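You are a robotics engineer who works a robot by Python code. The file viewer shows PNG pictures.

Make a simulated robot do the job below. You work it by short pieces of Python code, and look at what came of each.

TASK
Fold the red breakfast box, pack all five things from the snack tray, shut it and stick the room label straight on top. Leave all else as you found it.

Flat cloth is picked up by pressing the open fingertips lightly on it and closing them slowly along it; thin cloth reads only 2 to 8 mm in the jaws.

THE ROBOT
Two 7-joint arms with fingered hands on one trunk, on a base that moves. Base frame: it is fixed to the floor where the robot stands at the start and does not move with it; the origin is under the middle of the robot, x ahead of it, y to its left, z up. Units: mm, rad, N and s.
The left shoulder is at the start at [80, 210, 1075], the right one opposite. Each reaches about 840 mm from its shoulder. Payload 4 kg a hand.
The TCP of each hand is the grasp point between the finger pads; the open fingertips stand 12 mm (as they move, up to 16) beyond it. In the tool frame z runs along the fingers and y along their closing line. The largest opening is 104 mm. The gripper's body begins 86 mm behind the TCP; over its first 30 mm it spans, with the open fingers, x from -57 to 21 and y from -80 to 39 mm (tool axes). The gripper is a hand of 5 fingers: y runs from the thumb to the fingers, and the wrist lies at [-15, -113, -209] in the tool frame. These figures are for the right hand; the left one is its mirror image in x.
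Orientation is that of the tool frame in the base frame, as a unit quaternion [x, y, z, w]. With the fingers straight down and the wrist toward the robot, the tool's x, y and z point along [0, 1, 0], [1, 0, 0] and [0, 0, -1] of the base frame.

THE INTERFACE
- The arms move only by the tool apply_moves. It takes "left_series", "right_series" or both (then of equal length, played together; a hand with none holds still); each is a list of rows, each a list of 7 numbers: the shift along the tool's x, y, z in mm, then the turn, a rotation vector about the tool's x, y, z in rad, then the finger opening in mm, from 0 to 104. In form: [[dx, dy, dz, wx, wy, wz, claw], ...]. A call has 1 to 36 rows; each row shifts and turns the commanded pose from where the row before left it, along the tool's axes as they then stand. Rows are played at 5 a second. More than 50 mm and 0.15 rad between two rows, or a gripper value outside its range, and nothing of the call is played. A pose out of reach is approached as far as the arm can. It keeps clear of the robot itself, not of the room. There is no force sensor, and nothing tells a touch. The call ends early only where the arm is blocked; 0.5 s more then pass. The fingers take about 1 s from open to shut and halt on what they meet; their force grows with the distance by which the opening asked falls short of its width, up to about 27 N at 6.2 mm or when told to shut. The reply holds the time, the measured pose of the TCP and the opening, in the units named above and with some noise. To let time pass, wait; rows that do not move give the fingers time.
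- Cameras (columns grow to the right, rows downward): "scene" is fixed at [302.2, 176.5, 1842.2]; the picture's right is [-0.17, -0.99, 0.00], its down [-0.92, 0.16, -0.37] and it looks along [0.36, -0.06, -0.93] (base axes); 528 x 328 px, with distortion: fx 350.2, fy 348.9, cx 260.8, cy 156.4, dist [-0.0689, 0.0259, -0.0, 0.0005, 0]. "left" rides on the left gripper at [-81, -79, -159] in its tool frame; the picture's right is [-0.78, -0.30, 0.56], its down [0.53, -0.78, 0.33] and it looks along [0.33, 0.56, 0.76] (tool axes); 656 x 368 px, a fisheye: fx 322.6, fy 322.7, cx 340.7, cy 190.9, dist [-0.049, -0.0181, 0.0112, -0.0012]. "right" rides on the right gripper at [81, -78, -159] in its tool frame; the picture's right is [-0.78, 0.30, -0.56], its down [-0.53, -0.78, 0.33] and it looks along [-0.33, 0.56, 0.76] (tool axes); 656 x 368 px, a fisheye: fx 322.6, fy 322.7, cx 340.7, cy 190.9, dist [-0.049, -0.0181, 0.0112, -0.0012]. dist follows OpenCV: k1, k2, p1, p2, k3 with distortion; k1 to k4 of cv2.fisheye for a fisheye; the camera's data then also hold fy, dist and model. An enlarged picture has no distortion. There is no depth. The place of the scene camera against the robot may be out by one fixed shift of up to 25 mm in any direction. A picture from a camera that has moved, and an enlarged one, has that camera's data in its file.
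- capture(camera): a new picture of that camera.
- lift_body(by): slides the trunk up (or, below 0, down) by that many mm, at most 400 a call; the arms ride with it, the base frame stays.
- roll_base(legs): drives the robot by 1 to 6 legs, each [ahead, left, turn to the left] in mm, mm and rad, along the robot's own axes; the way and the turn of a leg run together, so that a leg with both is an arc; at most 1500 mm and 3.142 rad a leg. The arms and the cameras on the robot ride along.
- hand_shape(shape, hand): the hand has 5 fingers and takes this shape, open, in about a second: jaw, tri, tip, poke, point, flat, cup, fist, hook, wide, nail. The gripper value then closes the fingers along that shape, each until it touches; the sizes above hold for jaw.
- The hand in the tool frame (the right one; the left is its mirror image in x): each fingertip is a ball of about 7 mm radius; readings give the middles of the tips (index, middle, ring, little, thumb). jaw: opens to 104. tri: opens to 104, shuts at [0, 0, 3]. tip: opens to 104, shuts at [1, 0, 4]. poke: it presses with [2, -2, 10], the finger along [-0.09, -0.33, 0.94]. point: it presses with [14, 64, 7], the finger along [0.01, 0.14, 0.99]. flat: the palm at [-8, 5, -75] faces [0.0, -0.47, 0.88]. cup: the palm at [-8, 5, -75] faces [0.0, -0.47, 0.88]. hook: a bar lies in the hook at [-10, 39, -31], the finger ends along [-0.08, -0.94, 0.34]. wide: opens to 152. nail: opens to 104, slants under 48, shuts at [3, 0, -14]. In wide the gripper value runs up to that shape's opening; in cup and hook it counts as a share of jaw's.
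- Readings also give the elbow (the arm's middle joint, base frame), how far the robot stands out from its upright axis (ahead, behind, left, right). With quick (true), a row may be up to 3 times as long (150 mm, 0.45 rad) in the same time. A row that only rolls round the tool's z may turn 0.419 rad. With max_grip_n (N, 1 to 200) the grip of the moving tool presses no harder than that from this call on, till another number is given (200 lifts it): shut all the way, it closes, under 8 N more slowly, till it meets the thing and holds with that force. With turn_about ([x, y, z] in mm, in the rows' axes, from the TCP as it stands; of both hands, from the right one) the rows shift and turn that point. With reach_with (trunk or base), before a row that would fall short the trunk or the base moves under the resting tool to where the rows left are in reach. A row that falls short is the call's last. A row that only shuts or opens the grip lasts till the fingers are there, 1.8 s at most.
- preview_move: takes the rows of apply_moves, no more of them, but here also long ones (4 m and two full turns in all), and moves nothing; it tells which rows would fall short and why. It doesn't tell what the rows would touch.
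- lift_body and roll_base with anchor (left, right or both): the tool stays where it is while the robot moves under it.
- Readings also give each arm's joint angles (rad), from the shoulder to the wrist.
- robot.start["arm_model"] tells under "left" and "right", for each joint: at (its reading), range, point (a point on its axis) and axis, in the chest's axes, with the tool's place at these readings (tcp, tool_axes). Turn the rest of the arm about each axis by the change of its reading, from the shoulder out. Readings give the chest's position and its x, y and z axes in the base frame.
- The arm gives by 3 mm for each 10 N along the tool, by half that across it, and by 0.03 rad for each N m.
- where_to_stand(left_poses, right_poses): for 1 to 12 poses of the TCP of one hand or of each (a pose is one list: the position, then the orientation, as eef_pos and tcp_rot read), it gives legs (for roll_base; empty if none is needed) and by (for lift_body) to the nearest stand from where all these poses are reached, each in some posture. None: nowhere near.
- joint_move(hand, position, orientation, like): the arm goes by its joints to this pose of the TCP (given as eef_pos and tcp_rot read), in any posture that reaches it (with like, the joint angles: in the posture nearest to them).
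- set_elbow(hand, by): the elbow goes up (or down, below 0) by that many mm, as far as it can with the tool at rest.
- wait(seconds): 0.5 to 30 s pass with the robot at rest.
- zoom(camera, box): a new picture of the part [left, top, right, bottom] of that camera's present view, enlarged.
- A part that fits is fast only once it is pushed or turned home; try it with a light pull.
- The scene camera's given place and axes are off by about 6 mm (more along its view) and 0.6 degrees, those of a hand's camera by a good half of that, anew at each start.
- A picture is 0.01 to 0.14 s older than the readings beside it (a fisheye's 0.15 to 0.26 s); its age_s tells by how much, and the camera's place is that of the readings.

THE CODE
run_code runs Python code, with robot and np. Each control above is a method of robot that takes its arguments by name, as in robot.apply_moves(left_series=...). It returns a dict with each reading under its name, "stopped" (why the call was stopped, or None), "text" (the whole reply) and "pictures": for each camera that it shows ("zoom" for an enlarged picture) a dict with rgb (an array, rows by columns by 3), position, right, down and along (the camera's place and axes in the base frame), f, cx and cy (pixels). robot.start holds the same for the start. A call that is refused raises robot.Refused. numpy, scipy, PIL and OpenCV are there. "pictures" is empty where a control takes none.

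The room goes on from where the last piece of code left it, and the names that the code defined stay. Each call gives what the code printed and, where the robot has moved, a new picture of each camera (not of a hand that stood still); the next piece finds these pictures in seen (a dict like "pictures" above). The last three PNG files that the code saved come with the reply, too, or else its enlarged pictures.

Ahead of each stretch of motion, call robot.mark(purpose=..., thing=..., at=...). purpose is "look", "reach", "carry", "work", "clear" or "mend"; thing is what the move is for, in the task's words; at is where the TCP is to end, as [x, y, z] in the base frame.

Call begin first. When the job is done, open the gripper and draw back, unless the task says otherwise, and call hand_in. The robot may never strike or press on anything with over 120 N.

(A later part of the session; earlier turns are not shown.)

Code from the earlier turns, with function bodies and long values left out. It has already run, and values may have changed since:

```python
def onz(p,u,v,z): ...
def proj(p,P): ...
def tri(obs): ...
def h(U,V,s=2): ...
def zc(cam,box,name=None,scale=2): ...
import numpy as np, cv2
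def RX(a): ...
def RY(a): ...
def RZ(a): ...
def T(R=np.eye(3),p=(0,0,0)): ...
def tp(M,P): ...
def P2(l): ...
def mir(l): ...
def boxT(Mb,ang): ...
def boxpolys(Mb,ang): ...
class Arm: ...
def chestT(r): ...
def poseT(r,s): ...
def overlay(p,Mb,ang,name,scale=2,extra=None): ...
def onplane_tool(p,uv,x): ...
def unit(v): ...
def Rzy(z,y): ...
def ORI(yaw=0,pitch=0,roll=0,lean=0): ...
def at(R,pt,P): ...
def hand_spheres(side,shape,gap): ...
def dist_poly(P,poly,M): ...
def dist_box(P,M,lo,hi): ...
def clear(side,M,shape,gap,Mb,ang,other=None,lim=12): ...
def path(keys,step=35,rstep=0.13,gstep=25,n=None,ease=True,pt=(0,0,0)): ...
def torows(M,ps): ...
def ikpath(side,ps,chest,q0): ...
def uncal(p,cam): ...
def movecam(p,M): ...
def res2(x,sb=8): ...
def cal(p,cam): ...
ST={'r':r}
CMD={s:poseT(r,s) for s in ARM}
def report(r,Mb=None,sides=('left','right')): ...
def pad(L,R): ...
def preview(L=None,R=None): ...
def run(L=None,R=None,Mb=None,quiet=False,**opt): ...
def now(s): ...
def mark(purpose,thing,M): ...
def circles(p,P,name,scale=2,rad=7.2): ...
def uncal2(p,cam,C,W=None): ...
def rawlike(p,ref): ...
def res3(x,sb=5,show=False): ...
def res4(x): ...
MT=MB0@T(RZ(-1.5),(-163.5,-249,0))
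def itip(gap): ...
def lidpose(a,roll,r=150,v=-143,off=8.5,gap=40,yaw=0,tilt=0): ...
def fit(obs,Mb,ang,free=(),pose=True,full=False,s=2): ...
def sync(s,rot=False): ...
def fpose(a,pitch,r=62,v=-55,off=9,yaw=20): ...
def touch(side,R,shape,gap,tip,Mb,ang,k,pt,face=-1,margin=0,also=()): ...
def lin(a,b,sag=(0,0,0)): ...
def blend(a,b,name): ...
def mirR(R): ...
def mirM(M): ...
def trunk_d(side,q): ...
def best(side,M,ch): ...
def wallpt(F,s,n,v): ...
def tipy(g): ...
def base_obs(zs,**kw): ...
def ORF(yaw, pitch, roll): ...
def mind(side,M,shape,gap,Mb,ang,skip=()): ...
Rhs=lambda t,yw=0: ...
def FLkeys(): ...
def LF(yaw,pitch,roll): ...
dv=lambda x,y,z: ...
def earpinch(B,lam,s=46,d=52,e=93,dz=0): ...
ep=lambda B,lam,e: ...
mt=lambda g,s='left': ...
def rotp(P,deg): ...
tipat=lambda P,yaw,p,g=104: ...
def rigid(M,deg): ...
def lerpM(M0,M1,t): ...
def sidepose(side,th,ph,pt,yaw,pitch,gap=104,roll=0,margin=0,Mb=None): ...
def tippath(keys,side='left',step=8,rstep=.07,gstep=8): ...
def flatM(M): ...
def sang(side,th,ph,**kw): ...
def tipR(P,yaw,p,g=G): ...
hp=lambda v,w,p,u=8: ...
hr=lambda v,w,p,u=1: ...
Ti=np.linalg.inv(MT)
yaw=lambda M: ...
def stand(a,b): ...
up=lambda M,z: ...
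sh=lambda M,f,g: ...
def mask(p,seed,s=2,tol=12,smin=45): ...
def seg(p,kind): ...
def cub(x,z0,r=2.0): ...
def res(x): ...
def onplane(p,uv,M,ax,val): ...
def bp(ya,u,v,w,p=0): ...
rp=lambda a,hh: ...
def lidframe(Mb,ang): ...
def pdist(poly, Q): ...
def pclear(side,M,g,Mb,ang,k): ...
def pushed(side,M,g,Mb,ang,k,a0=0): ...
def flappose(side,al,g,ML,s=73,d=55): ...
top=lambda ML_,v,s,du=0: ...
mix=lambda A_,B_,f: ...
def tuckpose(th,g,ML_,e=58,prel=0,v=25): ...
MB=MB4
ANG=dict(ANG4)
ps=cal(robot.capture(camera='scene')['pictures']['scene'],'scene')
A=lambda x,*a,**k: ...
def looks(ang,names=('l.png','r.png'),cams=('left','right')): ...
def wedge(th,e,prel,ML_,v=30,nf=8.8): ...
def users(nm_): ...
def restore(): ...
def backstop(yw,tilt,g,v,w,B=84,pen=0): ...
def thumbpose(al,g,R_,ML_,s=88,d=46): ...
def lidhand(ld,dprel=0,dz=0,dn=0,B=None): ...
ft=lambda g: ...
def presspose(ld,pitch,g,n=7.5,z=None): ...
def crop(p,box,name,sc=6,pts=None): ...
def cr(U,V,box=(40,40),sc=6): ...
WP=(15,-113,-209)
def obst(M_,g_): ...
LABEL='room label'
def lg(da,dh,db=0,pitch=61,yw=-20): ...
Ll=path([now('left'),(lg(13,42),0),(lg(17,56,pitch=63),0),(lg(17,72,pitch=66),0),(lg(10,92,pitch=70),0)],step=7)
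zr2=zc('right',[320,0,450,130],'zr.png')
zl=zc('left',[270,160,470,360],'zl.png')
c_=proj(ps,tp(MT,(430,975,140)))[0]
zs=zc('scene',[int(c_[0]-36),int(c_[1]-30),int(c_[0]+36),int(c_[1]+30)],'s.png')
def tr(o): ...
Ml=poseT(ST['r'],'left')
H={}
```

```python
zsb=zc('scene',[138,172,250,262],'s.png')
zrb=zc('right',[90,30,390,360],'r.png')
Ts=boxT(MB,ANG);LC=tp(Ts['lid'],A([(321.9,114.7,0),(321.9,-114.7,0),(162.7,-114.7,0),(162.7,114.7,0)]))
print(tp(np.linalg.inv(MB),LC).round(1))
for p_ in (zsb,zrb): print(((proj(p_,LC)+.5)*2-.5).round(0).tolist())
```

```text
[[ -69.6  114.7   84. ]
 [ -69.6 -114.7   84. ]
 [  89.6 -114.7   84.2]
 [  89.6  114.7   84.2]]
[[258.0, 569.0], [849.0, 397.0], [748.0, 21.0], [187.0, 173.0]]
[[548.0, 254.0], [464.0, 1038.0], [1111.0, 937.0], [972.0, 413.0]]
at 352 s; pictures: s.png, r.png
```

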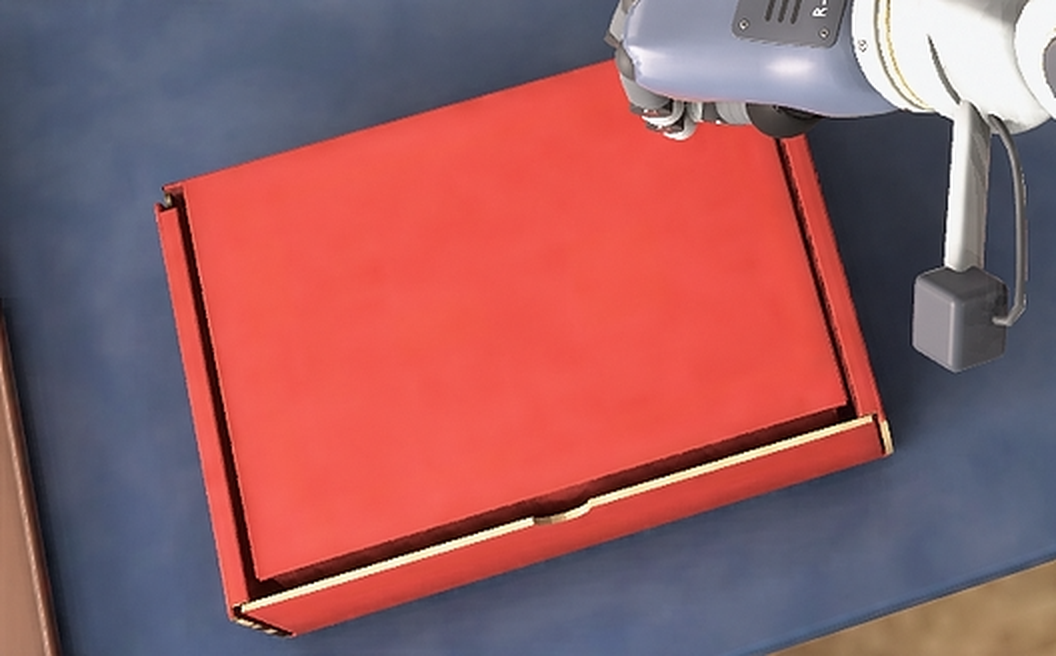

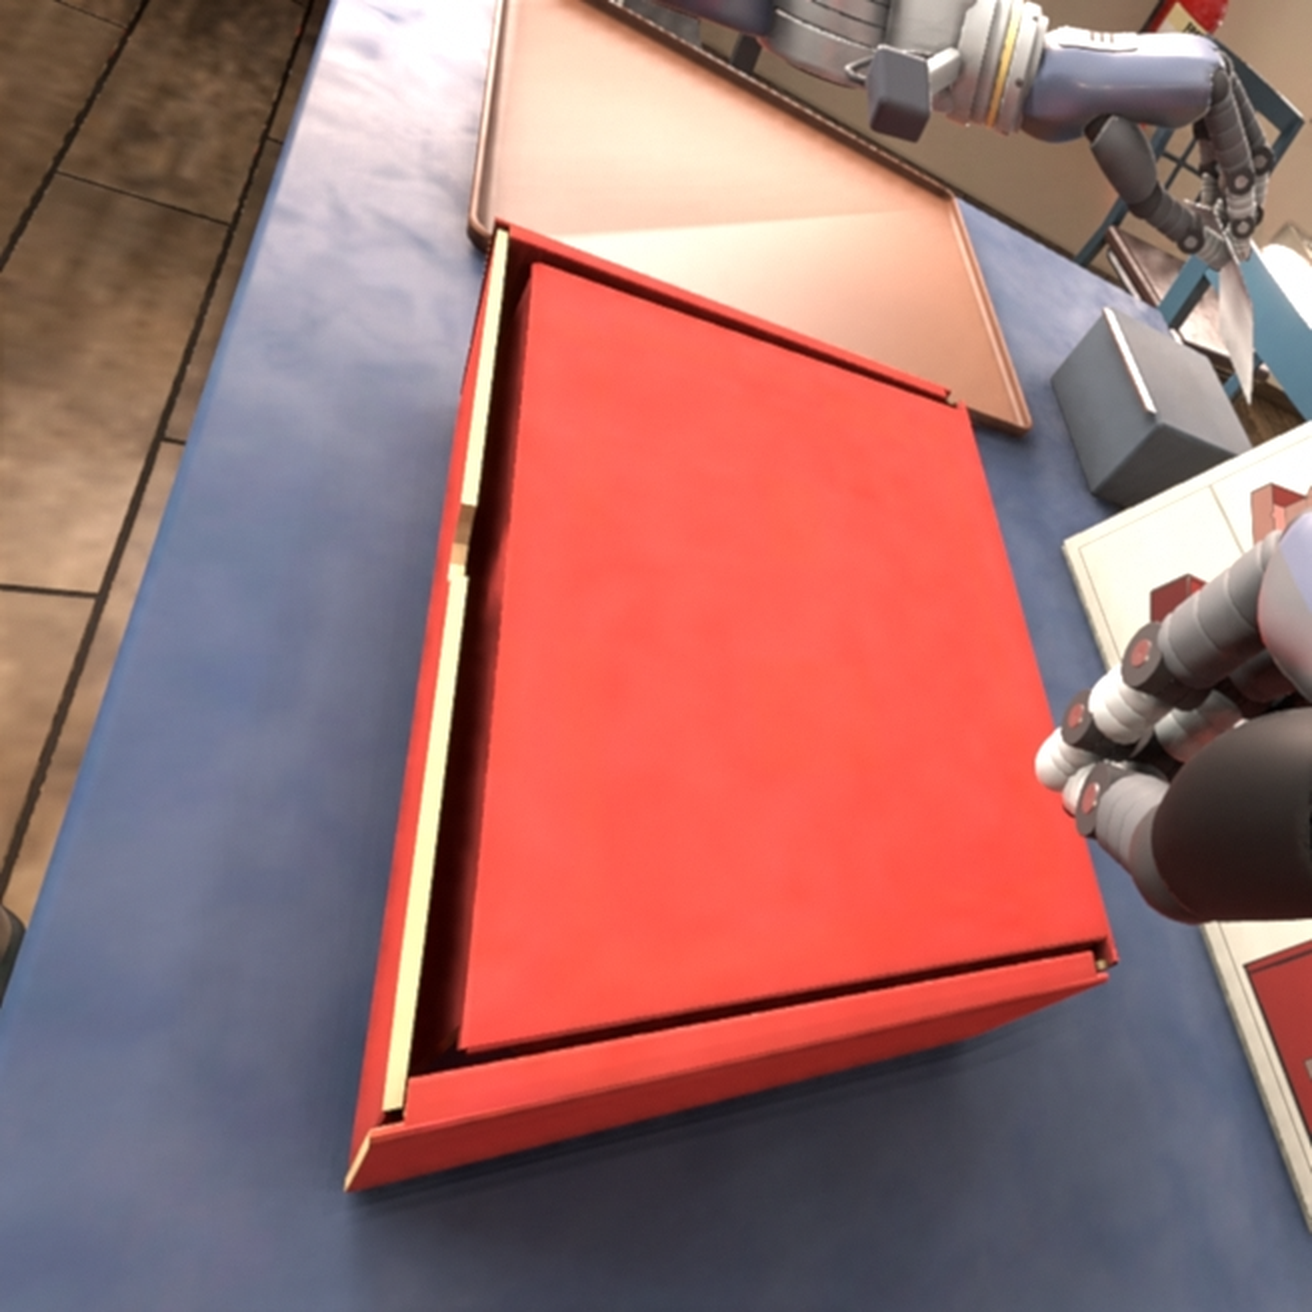

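```python
Mi=np.linalg.inv(MB)
for nm,o in {'lid nL':[(zsb,*h(258,580)),(zrb,*h(533,263))],'lid nR':[(zsb,*h(847,404)),(zrb,*h(463,1048))],'B L':[(zsb,*h(165,186)),(zrb,*h(964,404))],'F L':[(zsb,*h(242,607)),(zrb,*h(503,231))],'F R':[(zsb,*h(871,419)),(zrb,*h(394,1108))]}.items():
    x,e=tr(o);print(nm,tp(Mi,x).round(1),e,[tp(Mi,onz(p_,(u_,v_),780+(83.5 if 'lid' in nm else 83))).round(1).tolist() if False else '' for p_,u_,v_ in o])
for nm,p_,uv in (('s nL',zsb,(258,580)),('s nR',zsb,(847,404)),('s back L',zsb,(184,181)),('s back mid',zsb,(612,60)),('r nL',zrb,(533,263)),('r nR',zrb,(463,1048)),('r back L',zrb,(966,412)),('r back R',zrb,(1110,935))):
    print(nm,np.round(onplane(p_,uv,MB,2,83.5),1))
```

```text
lid nL [-72.4 117.   77.2] [[0.1, 0.2], [0.3, 0.0]] ['', '']
lid nR [ -68.  -113.    64.5] [[-0.2, -0.3], [-0.6, 0.3]] ['', '']
B L [ 89.2 124.8  79.9] [[0.2, -0.8], [-0.8, -0.4]] ['', '']
F L [-81.  123.8  79.9] [[0.1, 0.3], [0.4, 0.1]] ['', '']
F R [ -76.8 -120.9   63.7] [[0.3, 0.2], [0.5, -0.5]] ['', '']
s nL [-73.4 115.5  83.5]
s nR [ -71.9 -113.3   83.5]
s back L [ 87.1 116.7  83.5]
s back mid [ 88.8 -57.8  83.5]
r nL [-73.  108.6  83.5]
r nR [ -69.5 -116.2   83.5]
r back L [ 86.7 114.5  83.5]
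r back R [  90.  -113.9   83.5]
at 352 s; pictures: none, as the robot has not moved
```

```python
MLab=MB@T(RZ(0.5),(8,0,83.7))
def labframe(fR,fL,nR=None):
    y_=unit(fL-fR)
    if nR is not None:
        l_=unit(fR-nR);y_=unit(y_-0.5*(y_@l_)*l_)
    x_=unit(np.cross(y_,[0,0,1.]));return T(np.array([x_,y_,np.cross(x_,y_)]).T,(fR+fL)/2)
CUR=labframe(H['fR'],H['fL'],H['nR'])
HREL=np.linalg.inv(CUR)@poseT(ST['r'],'left')
HOV=MLab@T(np.eye(3),(56.5+1.8,-0.8,13))@HREL
print(HREL.round(2),tp(Mi,HOV[:3,3]))
R_a=CMD['left'][:3,:3];R_b=HOV[:3,:3]
kl=[now('left'),(T(mix(R_a,R_b,.2),tp(MT,(322,962,174))),0),(T(mix(R_a,R_b,.6),tp(MT,(215,872,176))),0),(T(R_b,HOV[:3,3]+MB[:3,:3]@A([12,35,9])),0),(HOV,0)]
Ll=path(kl,step=24)
pts_t=tp(np.linalg.inv(Ml),A([H['fR'],H['fL']]))
for M_,g_ in Ll: print(tp(Ti,M_[:3,3]).round(0),tp(Ti@M_,pts_t).round(0).tolist(),clear('left',M_,'jaw',g_,MB,ANG,lim=30)[:1])
preview(L=Ll)
for hh,dd in ((40,85),(28,90),(22,92)):
    for dp in (0,5,10):
        M_=MLab@T(ORI(0,dp)@ORI(0,0).T@HREL[:3,:3],(56.5-dd,HREL[1,3],hh))
        print(hh,dp,clear('left',M_,'jaw',0,MB,ANG,lim=30)[:2],clear('left',M_,'jaw',16,MB,ANG,lim=30)[:1],best('left',M_,chestT(ST['r'])))
```

```text
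[[ 2.600e-01  3.300e-01  9.100e-01 -7.575e+01]
 [ 9.600e-01 -7.000e-02 -2.600e-01 -1.150e+00]
 [-3.000e-02  9.400e-01 -3.400e-01  6.337e+01]
 [ 0.000e+00  0.000e+00  0.000e+00  1.000e+00]] [ -9.4292139   -2.10316139 160.06743783]
[389. 974. 169.] [[462.0, 934.0, 105.0], [468.0, 1008.0, 107.0]] []
[365. 972. 171.] [[438.0, 932.0, 107.0], [443.0, 1006.0, 109.0]] []
[341. 968. 173.] [[415.0, 927.0, 109.0], [420.0, 1002.0, 111.0]] []
[320. 961. 174.] [[393.0, 921.0, 110.0], [398.0, 996.0, 112.0]] []
[300. 952. 175.] [[373.0, 912.0, 111.0], [378.0, 987.0, 112.0]] []
[280. 938. 175.] [[354.0, 899.0, 111.0], [358.0, 973.0, 113.0]] []
[261. 922. 175.] [[335.0, 883.0, 112.0], [339.0, 957.0, 113.0]] []
[243. 904. 176.] [[317.0, 865.0, 112.0], [321.0, 940.0, 113.0]] []
[227. 886. 176.] [[301.0, 847.0, 112.0], [304.0, 921.0, 113.0]] []
[211. 868. 176.] [[286.0, 829.0, 112.0], [289.0, 904.0, 113.0]] []
[197. 849. 176.] [[271.0, 811.0, 112.0], [274.0, 885.0, 113.0]] []
[183. 829. 175.] [[258.0, 791.0, 111.0], [260.0, 866.0, 112.0]] []
[170. 809. 173.] [[245.0, 771.0, 109.0], [246.0, 846.0, 110.0]] []
[158. 788. 171.] [[233.0, 750.0, 108.0], [234.0, 825.0, 108.0]] []
[148. 767. 169.] [[223.0, 729.0, 105.0], [224.0, 804.0, 106.0]] []
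[139. 745. 163.] [[215.0, 708.0, 100.0], [216.0, 782.0, 100.0]] []
[136. 734. 160.] [[211.0, 697.0, 97.0], [212.0, 771.0, 97.0]] []
17 rows: every row is in reach
left fingertips at the last pose, as now bent (base frame): [[530.0, 317.0, 944.0], [532.0, 333.0, 943.0], [528.0, 351.0, 939.0], [521.0, 367.0, 945.0], [526.0, 323.0, 934.0]]
40 0 [('F', 't0', 18.7), ('lid', 't1', 16.8)] [('F', 't1', 16.8)] 0.71
40 5 [('F', 't0', 14.0), ('lid', 't1', 12.8)] [('F', 't0', 12.2)] 0.67
40 10 [('F', 't0', 9.3), ('lid', 't1', 8.9)] [('F', 't0', 7.8)] 0.66
28 0 [('F', 't1', 6.3), ('lid', 't1', 5.0)] [('F', 't1', 3.9)] 0.64
28 5 [('F', 't0', 1.7), ('lid', 't1', 0.9)] [('F', 't0', 0.0)] 0.61
28 10 [('F', 't0', -3.0), ('lid', 't1', -3.1)] [('F', 't0', -4.8)] 0.61
22 0 [('F', 't1', 0.0), ('lid', 't1', -0.4)] [('F', 't1', -2.5)] 0.61
22 5 [('F', 't0', -4.1), ('lid', 't1', -4.5)] [('F', 't0', -5.5)] 0.59
22 10 [('F', 't0', -8.9), ('lid', 't1', -8.7)] [('F', 't0', -10.5)] 0.59
at 352 s; pictures: scene
```

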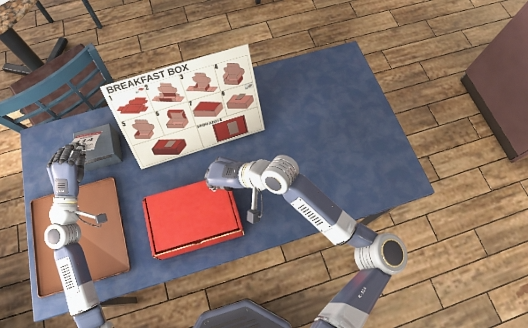

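```python
mark('carry',LABEL,HOV)
r=run(L=Ll,Mb=MLab)
zsb=zc('scene',[150,172,240,250],'s.png')
zrb=zc('right',[130,40,370,280],'r.png')
zl=zc('left',[270,160,470,360],'l.png')
```

```text
left tcp [-18.7   0.   76.7] err [-1.3  2.   0.3] [ 0.006  0.004 -0.002] gap 0.0 q [-0.15  0.01 -0.58  1.94 -1.47 -0.44  1.34]
    tips tool [[-5.8, 5.5, 4.7], [11.3, 4.5, 4.7], [27.4, -0.5, -0.3], [42.8, 1.5, -11.9], [-0.9, -4.7, 3.0]] 
    tips [[-14.2, -7.2, 80.4], [-10.0, 9.4, 79.1], [-11.9, 26.5, 75.7], [-17.6, 44.2, 81.3], [-17.8, -1.3, 71.3]]
t 356.8 stopped None chest [30.9, 303.4, 1075.1]
at 357 s; pictures: scene, left, s.png, r.png, l.png
```

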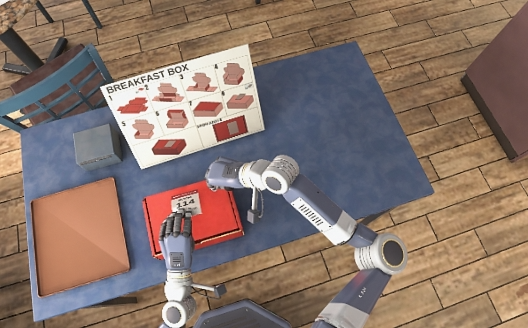

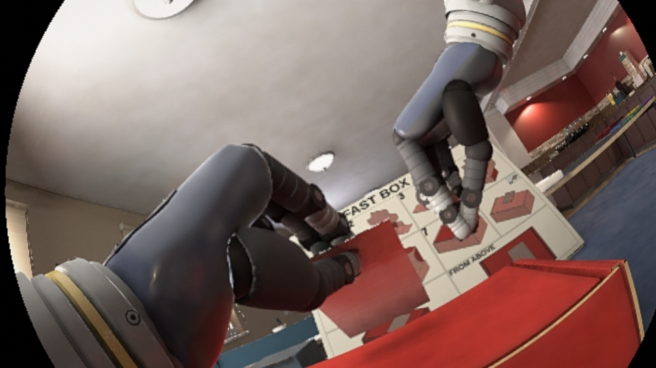

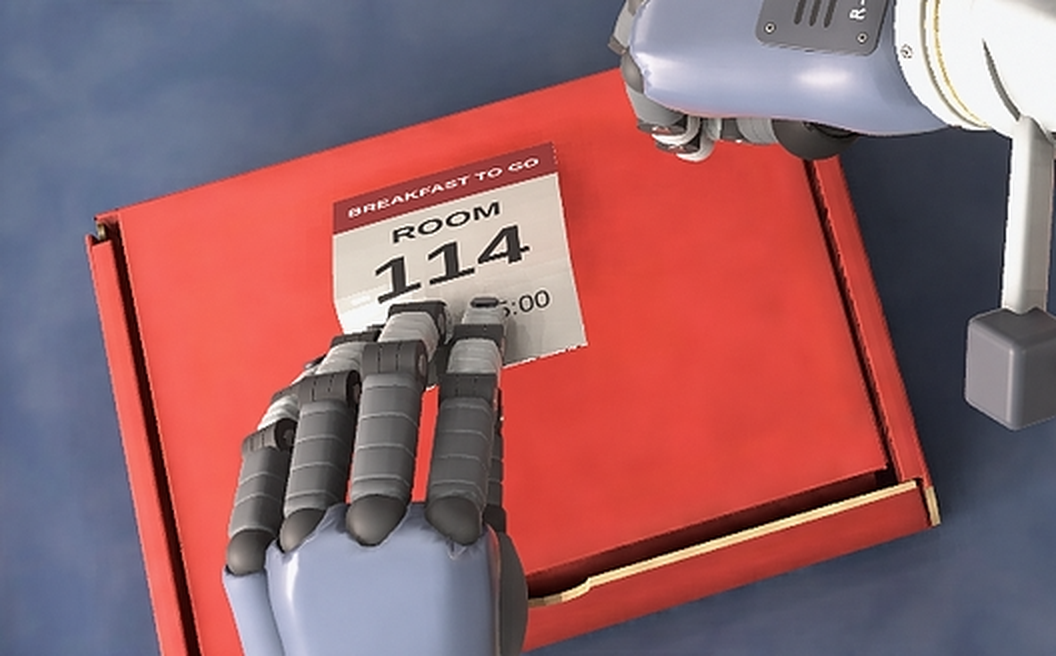

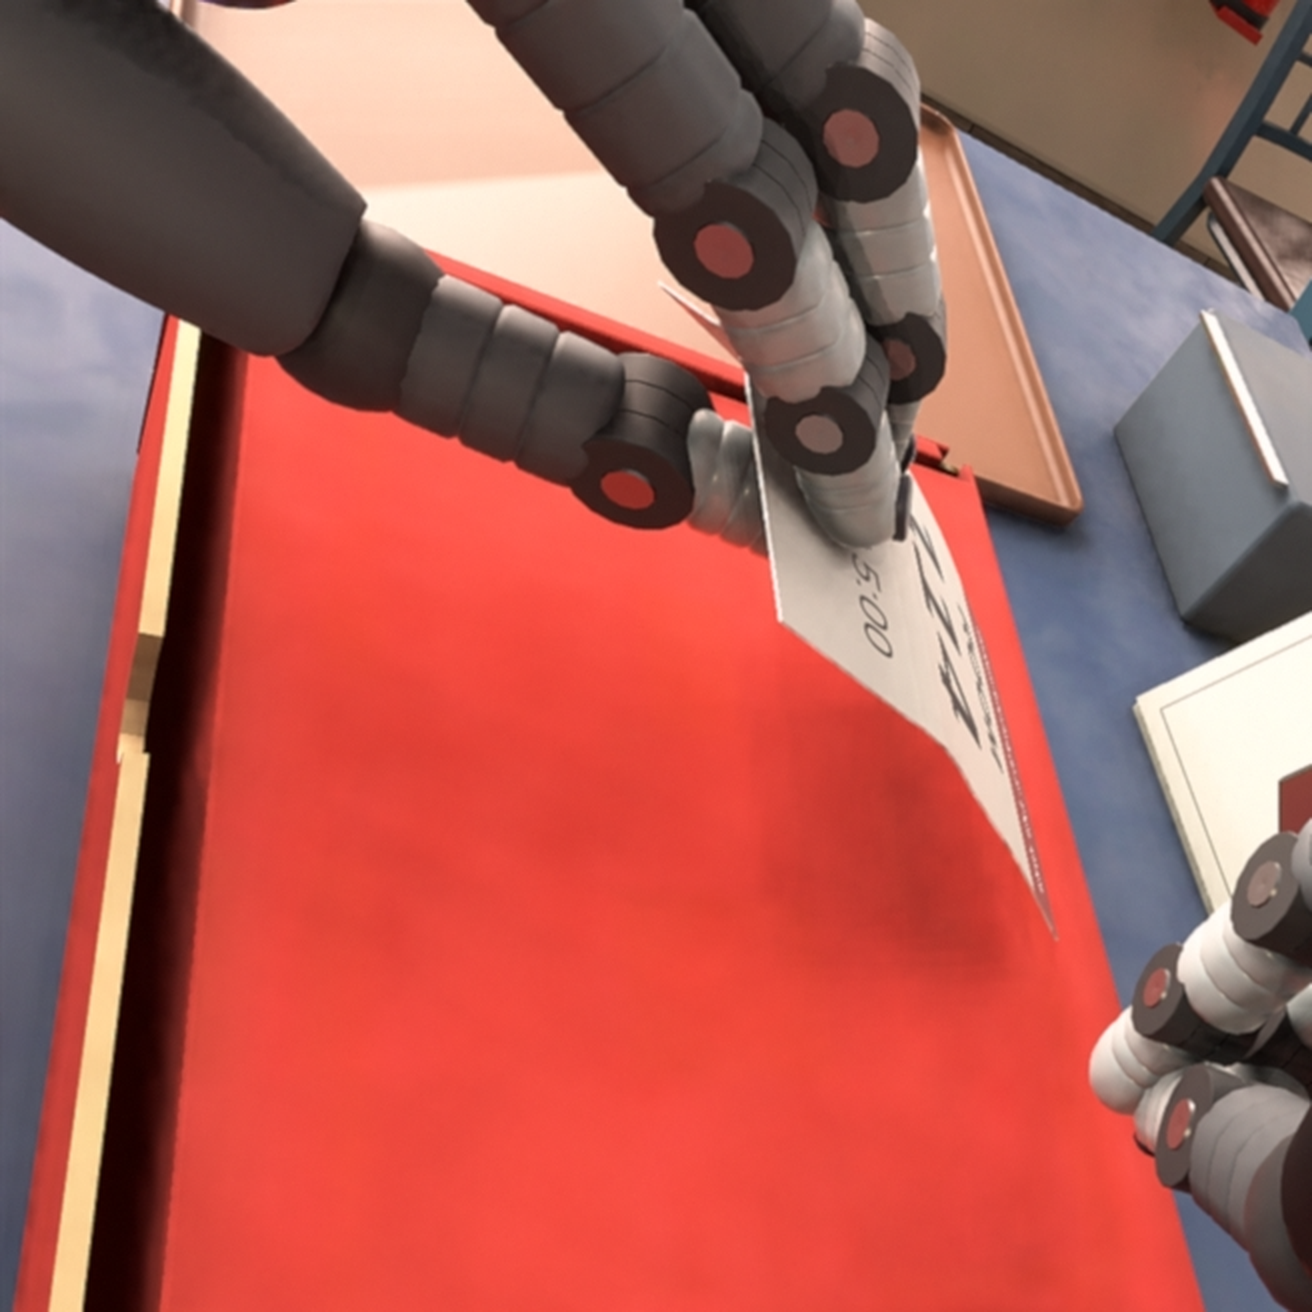

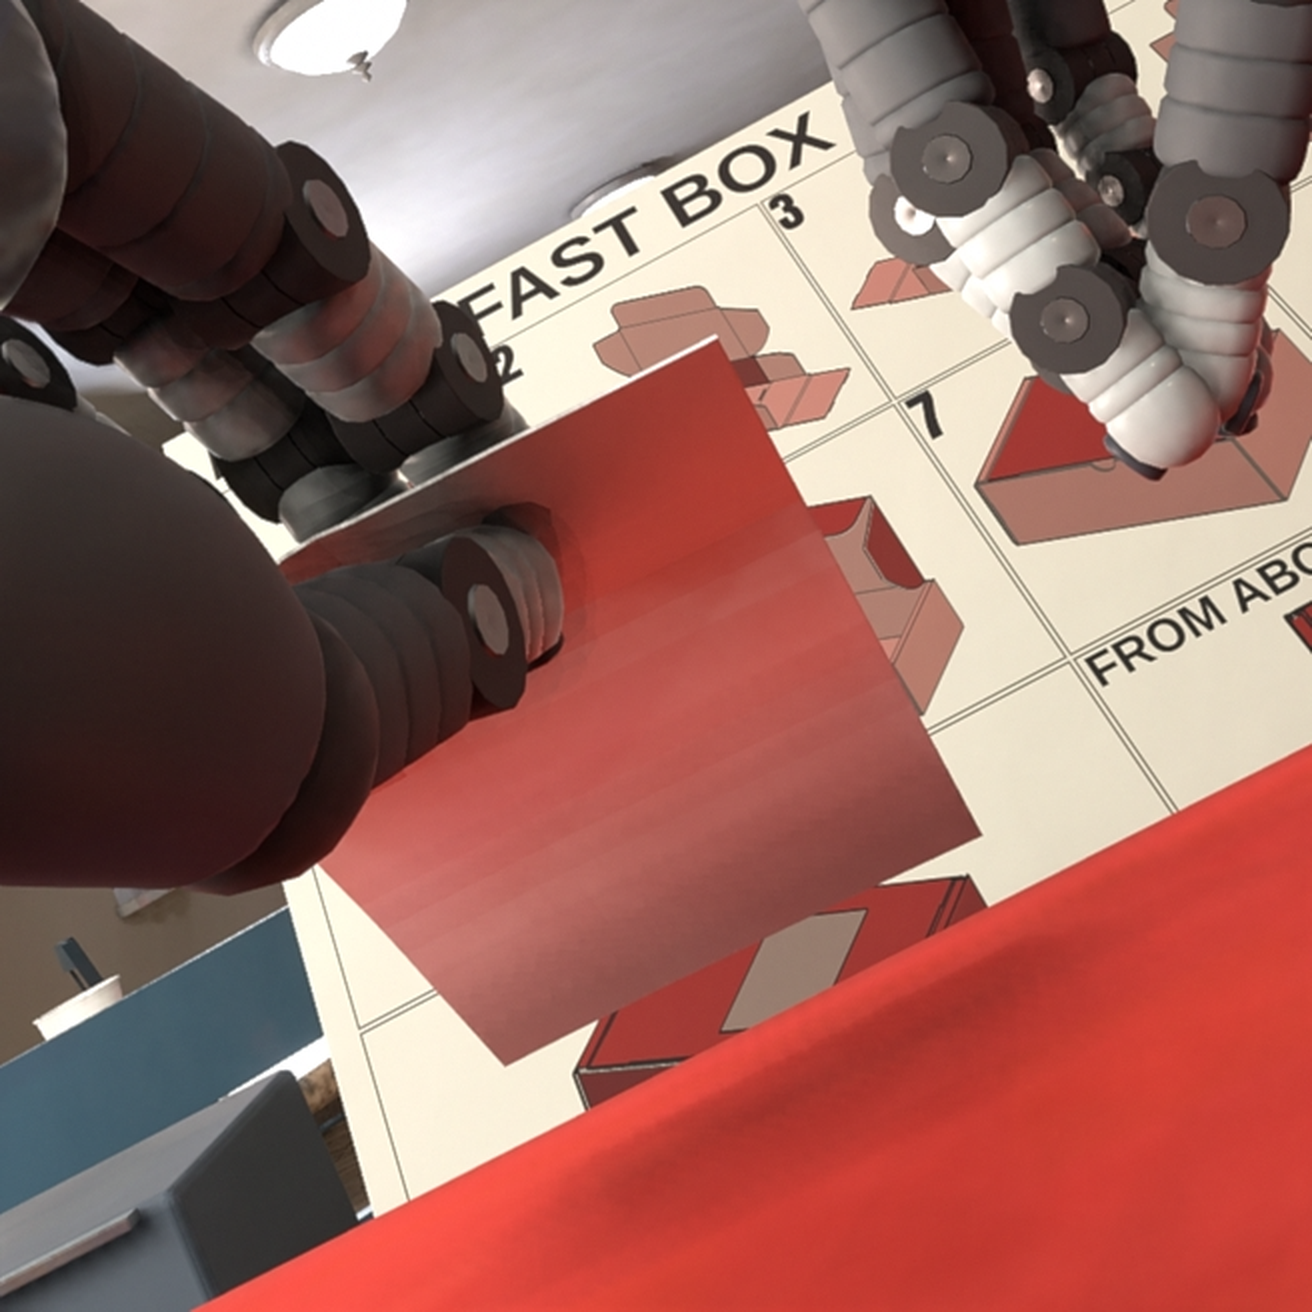

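```python
Li=np.linalg.inv(MLab);H2={}
for k,o in {'fR':[(zsb,*h(553,142)),(zl,*h(982,834)),(zrb,*h(1057,940))],'fL':[(zsb,*h(334,201)),(zl,*h(506,1066))],'nR':[(zsb,*h(586,346)),(zl,*h(716,337)),(zrb,*h(781,622))]}.items():
    x,e=tr(o);H2[k]=x;print(k,tp(Li,x).round(1),e)
    if len(o)>2: print('    s+l',tp(Li,tr(o[:2])[0]).round(1),'l+r',tp(Li,tr(o[1:])[0]).round(1))
for nm,uv in (('back L',(118,210)),('back mid',(618,70)),('nR',(887,467)),('front mid',(530,575)),('left edge',(180,600))):
    print(nm,np.round(onplane(zsb,uv,MLab,2,0),1))
```

```text
fR [ 57.4 -34.   12.3] [[1.0, -1.1], [0.7, 0.4], [-0.6, -1.6]]
    s+l [ 56.4 -33.3  13.1] l+r [ 58.6 -34.5  12.1]
fL [57.2 42.2 14.2] [[0.5, -0.2], [-0.5, 0.2]]
nR [-31.7 -35.   80.4] [[1.0, -1.3], [0.6, 0.8], [-0.9, -2.0]]
    s+l [-33.  -34.3  81.2] l+r [-30.9 -35.7  80.6]
back L [ 80.  116.5   0. ]
back mid [ 79.7 -59.5   0. ]
nR [ -80.8 -112.7    0. ]
front mid [-80.9   8.8   0. ]
left edge [-55.8 119.9   0. ]
at 357 s; pictures: none, as the robot has not moved
```

```python
C0=Li@CMD['left'];err=tp(Li,poseT(ST['r'],'left')[:3,3])-C0[:3,3]
Rl=RZ(0.3)@C0[:3,:3]
def lay(hh,dd,dp=0,v=-3.5): return MLab@T(ORI(0,dp)@ORI(0,0).T@Rl,A([56.5-dd,v,hh])-err*[1,1,0])
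Ll=path([now('left'),(lay(70,75.8),0),(lay(63,76.2),0),(lay(52,83),0),(lay(42,87.5),0),(lay(34,90.5),0)],step=6)
print(len(Ll))
mark('carry',LABEL,Ll[-1][0])
r=run(L=Ll,Mb=MLab)
zsb=zc('scene',[150,172,240,250],'s.png')
zrb=zc('right',[130,40,370,280],'r.png')
zl=zc('left',[270,150,470,350],'l.png')
```

```text
9
left tcp [-34.2  -3.9  35.4] err [-1.5  1.6  1.4] [ 0.005 -0.005 -0.   ] gap 0.0 q [-0.17 -0.09 -0.57  1.86 -1.88 -0.47  1.73]
    tips tool [[-5.8, 5.5, 4.7], [11.3, 4.5, 4.7], [27.4, -0.5, -0.3], [42.8, 1.5, -11.9], [-0.9, -4.7, 3.0]] 
    tips [[-29.6, -11.0, 39.1], [-25.5, 5.5, 37.8], [-27.5, 22.7, 34.5], [-33.4, 40.3, 39.9], [-33.2, -5.2, 30.0]]
t 359.0 stopped None chest [30.9, 303.4, 1075.1]
at 359 s; pictures: scene, left, s.png, r.png, l.png
```

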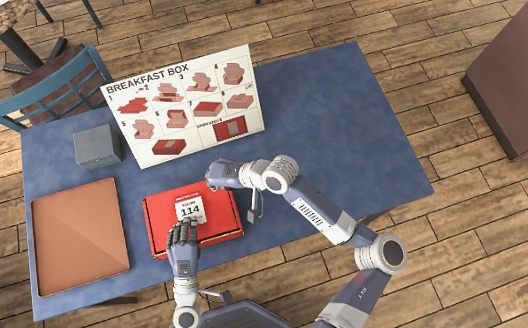

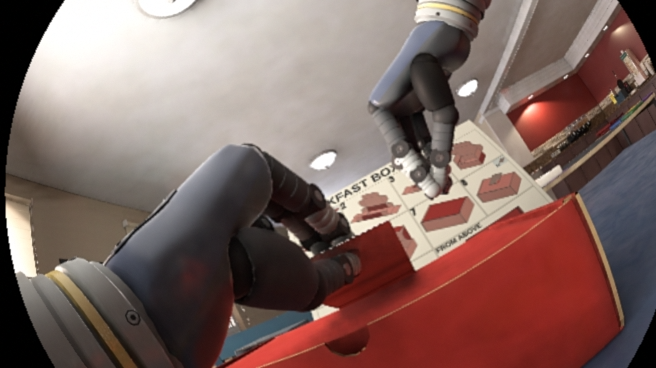

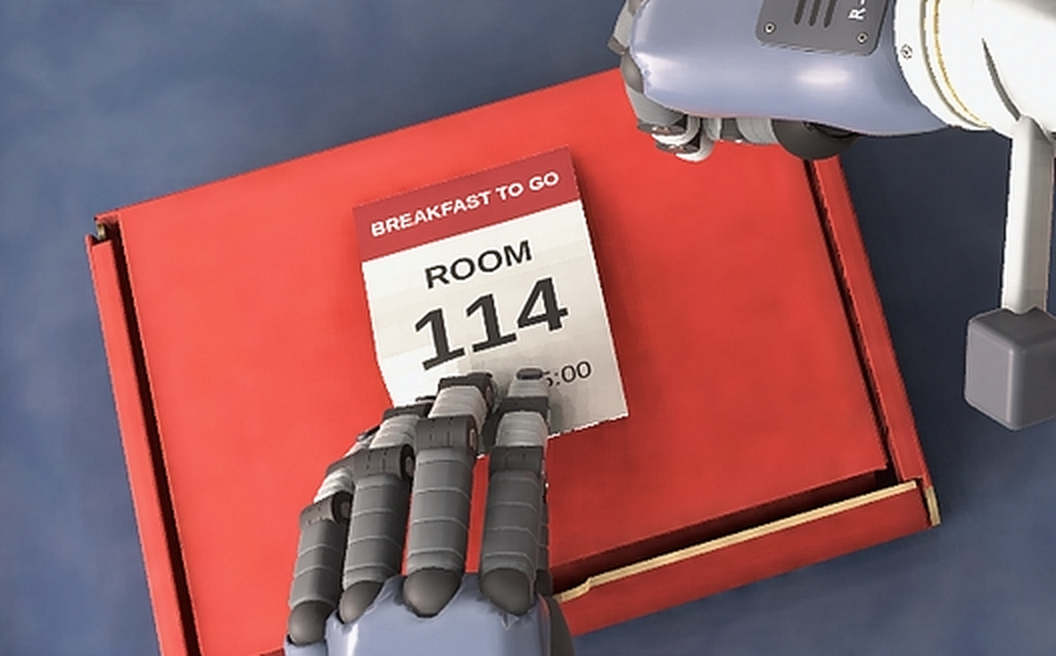

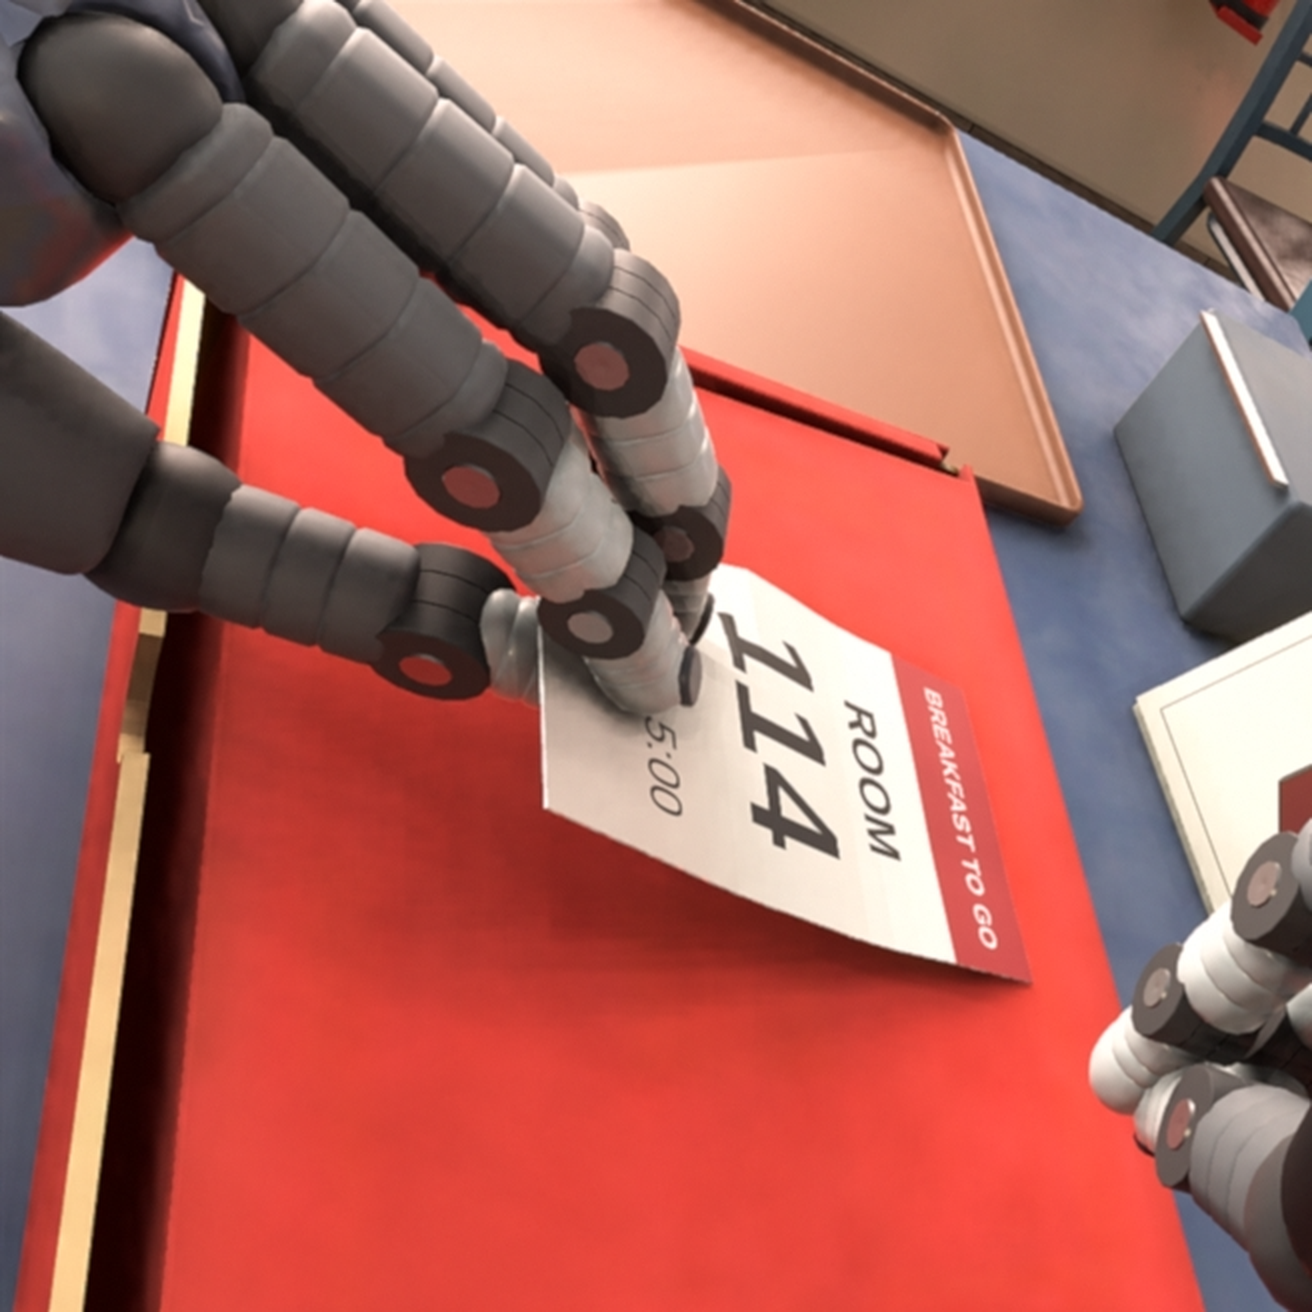

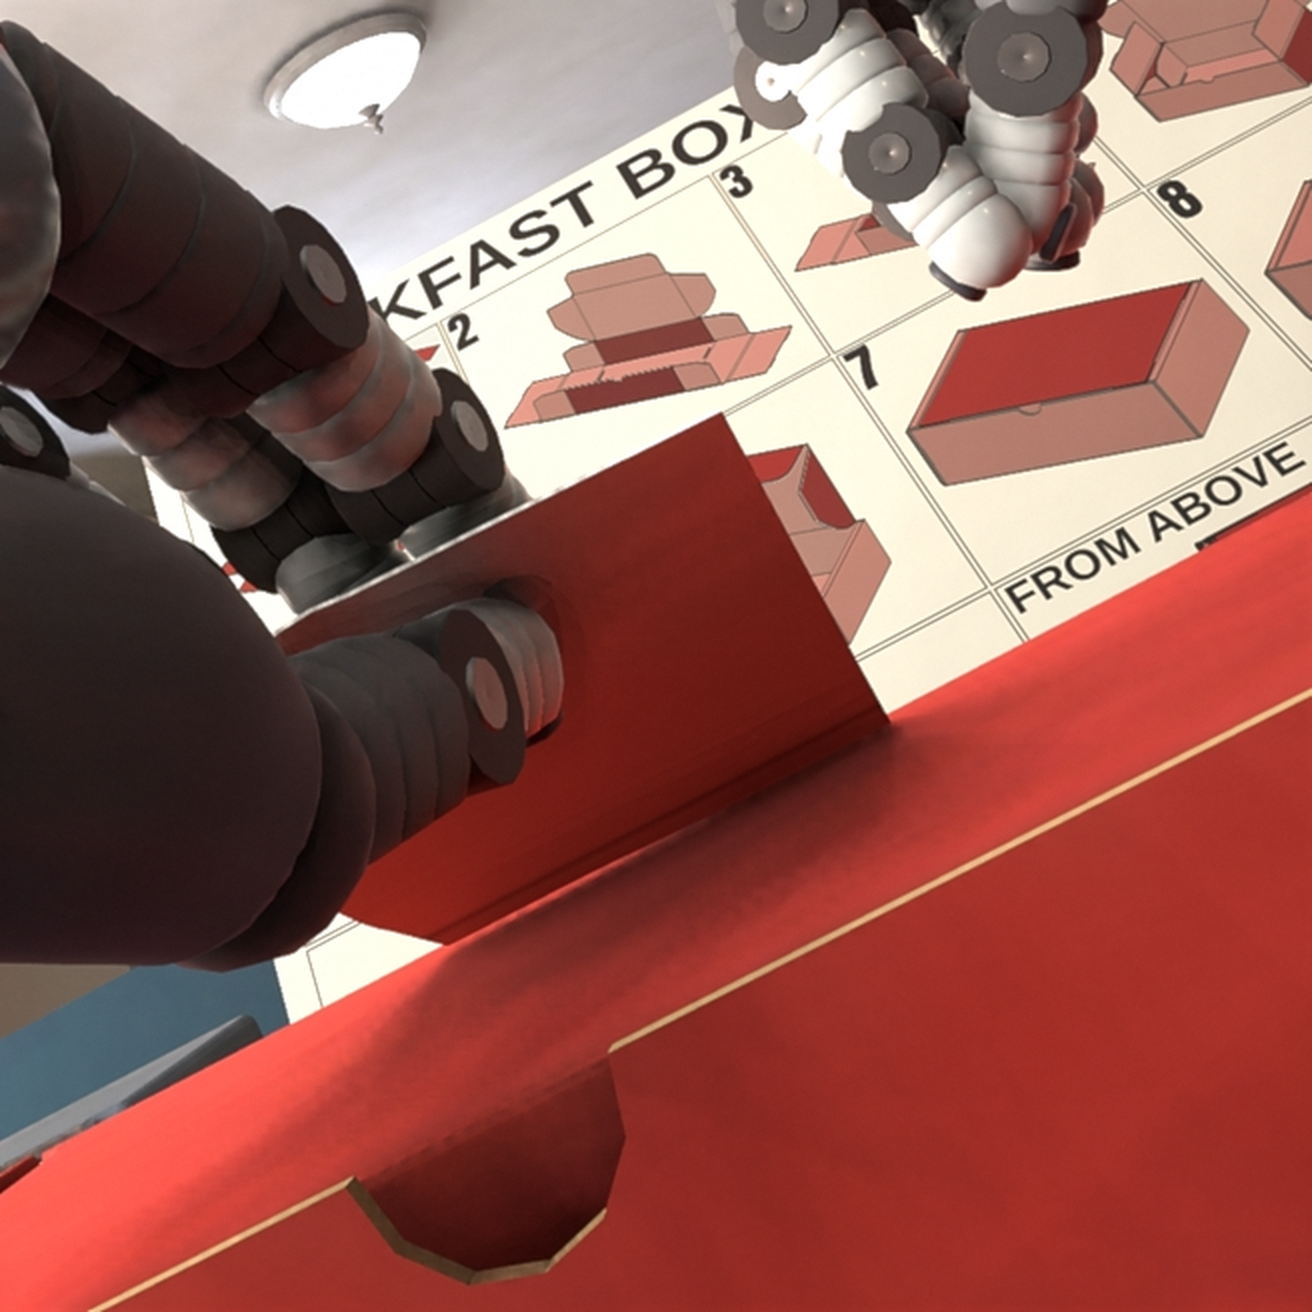

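```python
for nm,p_,uv in (('s fR',zsb,(570,146)),('s fL',zsb,(353,204)),('r fR',zrb,(1032,984)),('r fL',zrb,(963,688))):
    print(nm,np.round(onplane(p_,uv,MLab,2,0.5),1))
x,e=tr([(zsb,*h(627,415)),(zl,*h(722,413)),(zrb,*h(546,807))]);print('nR',tp(Li,x).round(1),e)
def hh_dist(ML_,gl,MR_,gr):
    S1,n1=hand_spheres('left','jaw',gl);S2,n2=hand_spheres('right','jaw',gr)
    Pa=tp(ML_,S1[:,:3]);Pb=tp(MR_,S2[:,:3]);dd_=np.linalg.norm(Pa[:,None]-Pb[None],axis=2)-S1[:,3][:,None]-S2[:,3][None]
    i_,j_=np.unravel_index(dd_.argmin(),dd_.shape);return round(float(dd_.min()),1),n1[i_],n2[j_]
def rl(yw,u,v,w,p_): return MLab@T(ORI(yw,p_),(u,v,w))
CH=chestT(ST['r'])
for yw,p_ in ((60,15),(90,10),(120,15),(150,20),(180,20),(30,0),(45,0)):
    print(yw,p_,[(hh_dist(CMD['left'],0,rl(yw,u_,0,11,p_),0),best('right',rl(yw,u_,0,11,p_),CH)) for u_ in (45,15)])
```

```text
s fR [ 57.4 -37.2   0.5]
s fL [58.7 38.9  0.5]
r fR [ 58.7 -39.4   0.5]
r fL [59.2 37.3  0.5]
nR [-46.4 -38.4  37.6] [[0.9, -1.4], [-0.3, 0.5], [-1.3, -0.9]]
60 15 [((38.5, 'itip', 't0'), '0.99'), ((12.1, 'itip', 't1'), '0.93')]
90 10 [((45.0, 'rtip', 'i1'), '0.65'), ((15.1, 'rtip', 'i1'), '0.68')]
120 15 [((37.9, 'rtip', 'i1'), '0.25'), ((9.0, 'rtip', 'i1'), '0.33')]
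150 20 [((37.2, 'mtip', 'i1'), 'FAIL168'), ((7.8, 'mtip', 'i1'), 'FAIL93')]
180 20 [((32.2, 'rtip', 'm1'), 'FAIL246'), ((4.8, 'rtip', 'm1'), 'FAIL201')]
30 0 [((31.6, 'mtip', 't1'), '0.76'), ((5.2, 'itip', 't1'), '0.75')]
45 0 [((37.2, 'itip', 't1'), '0.80'), ((9.0, 'itip', 't1'), '0.80')]
at 359 s; pictures: none, as the robot has not moved
```

```python
GR=12
def rub(u,v,hh,yw=30,p_=-8,roll=6):
    R_=ORI(yw,p_)@RY(roll);return MLab@T(R_,A([u,v,hh])-R_@A([-11,GR/2+7.3,4]))
for roll in (6,-6):
    print(roll,tp(Li@rub(46,0,7.3,roll=roll),A([[6,GR/2+7.3,4],[-11,GR/2+7.3,4],[-27,GR/2+8,0],[-42,GR/2+10,-12],[0,-GR/2-7.5,3]])).round(1).tolist())
for yw in (20,30,40):
    print(yw,hh_dist(CMD['left'],0,rub(46,0,6,yw),GR),[best('right',rub(u_,v_,6,yw),CH) for u_,v_ in ((46,0),(46,18),(-46,18),(46,-18),(-46,-18))])
def lstop(yw,p_,v,w,g=18,gapu=0.0):
    R_=ORI(yw,p_);S_,n_=hand_spheres('left','jaw',g);Q_=S_[:,:3]@R_.T;m_=(Q_[:,2]+w-S_[:,3])<85
    return MB@T(R_,(-82.4-gapu-(Q_[m_,0]+S_[m_,3]).max(),v,w))
for yw,p_,w_ in ((-16,70,60),(-30,65,58),(-40,60,55),(-45,65,55)):
    M_=lstop(yw,p_,0,w_)
    print(yw,p_,tp(Mi,M_[:3,3]).round(0),best('left',M_,CH),clear('left',M_,'jaw',18,MB,ANG,lim=25)[:3],obst(M_,18)['table'],tp(Ti@M_,WP).round(0),[hh_dist(M_,18,rub(-46,v_,6),GR) for v_ in (18,-18)])
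```

```text
6 [[37.8, 14.8, 9.1], [46.0, -0.0, 7.3], [55.0, -13.6, 9.5], [66.1, -25.9, 19.5], [17.9, -3.7, 13.2]]
-6 [[37.3, 14.5, 5.5], [46.0, 0.0, 7.3], [55.0, -12.7, 12.8], [65.2, -22.6, 25.9], [17.5, -3.7, 10.9]]
20 (19.9, 'mtip', 't1') ['0.68', '0.68', '0.63', '0.68', '0.64']
30 (22.3, 'mtip', 't1') ['0.70', '0.70', '0.68', '0.71', '0.70']
40 (26.2, 'mtip', 't1') ['0.72', '0.72', '0.71', '0.72', '0.72']
-16 70 [-103.    0.   60.] body [('F', 'rtip', 0.8), ('lid', 'rtip', 12.3), ('tuck', 'rtip', 10.4)] ('wrist', -33) [-177.  824.   25.] [(17.6, 'm2', 'ttip'), (24.9, 'itip', 'ttip')]
-30 65 [-109.    0.   58.] 0.61 [('F', 'rtip', 0.7), ('lid', 'rtip', 13.3), ('tuck', 'rtip', 10.2)] ('wrist', -14) [-158.  876.   44.] [(17.7, 'r2', 'ttip'), (31.6, 'm2', 'ttip')]
-40 60 [-115.    0.   55.] 0.54 [('F', 'ltip', 0.8), ('lid', 'ltip', 11.9), ('tuck', 'ltip', 10.6)] ('wrist', 4) [-137.  908.   62.] [(18.3, 'r2', 'ttip'), (33.4, 'm2', 'ttip')]
-45 65 [-116.    0.   55.] 0.16 [('F', 'ltip', 0.8), ('lid', 'ltip', 12.0), ('tuck', 'ltip', 10.6)] ('wrist', -17) [-123.  922.   41.] [(19.6, 'r2', 'ttip'), (35.2, 'm2', 'ttip')]
at 359 s; pictures: none, as the robot has not moved
```

```python
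PIN=rub(47,0,5.6)
Rr=path([now('right'),(rub(50,-28,36,yw=38,p_=-2),GR),(rub(47.5,-3,18),GR),(rub(47,0,11),GR)],step=20,rstep=0.14)+[(rub(47,0,7.8),GR),(PIN,GR)]
print(len(Rr),min(hh_dist(CMD['left'],0,M_,g_) for M_,g_ in Rr))
preview(R=Rr)
mark('work',LABEL,PIN)
r=run(R=Rr,Mb=MLab)
report(r,MLab,['left'])
zsb=zc('scene',[150,172,240,250],'s.png')
zl=zc('left',[290,150,490,350],'l.png')
```

```text
9 (23.3, 'mtip', 't1')
9 rows: every row is in reach
right fingertips at the last pose, as now bent (base frame): [[572.0, 341.0, 872.0], [580.0, 325.0, 872.0], [593.0, 314.0, 873.0], [606.0, 302.0, 883.0], [575.0, 333.0, 876.0]]
right tcp [30.5  2.5 14.5] err [-0.5 -0.4  2. ] [-0.001 -0.001  0.006] gap 12.3 q [ 0.48  1.61 -1.53  1.46  1.45 -1.12  0.52]
    tips tool [[6.6, 13.3, 3.6], [-10.5, 12.8, 2.7], [-27.3, 13.2, -0.3], [-41.9, 16.4, -12.1], [-1.3, -13.1, 3.1]] 
    tips [[38.0, 14.9, 9.8], [46.1, -0.2, 9.0], [55.2, -14.6, 10.2], [67.1, -25.9, 19.9], [19.4, -5.2, 13.1]]
t 361.3 stopped None chest [31.3, 304.7, 1077.2]
left tcp [-34.   -3.8  35. ] err [-1.3  1.7  1. ] [ 0.002 -0.004 -0.002] gap 0.0 q [-0.18 -0.09 -0.57  1.85 -1.89 -0.47  1.74]
    tips tool [[-5.8, 5.5, 4.7], [11.3, 4.5, 4.7], [27.4, -0.5, -0.3], [42.8, 1.5, -11.9], [-0.8, -5.8, 3.0]] 
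    tips [[-29.4, -10.9, 38.8], [-25.3, 5.6, 37.4], [-27.2, 22.8, 34.0], [-33.1, 40.4, 39.4], [-33.3, -4.9, 28.6]]
t 361.3 stopped None chest [31.3, 304.7, 1077.2]
at 361 s; pictures: scene, right, s.png, l.png
```

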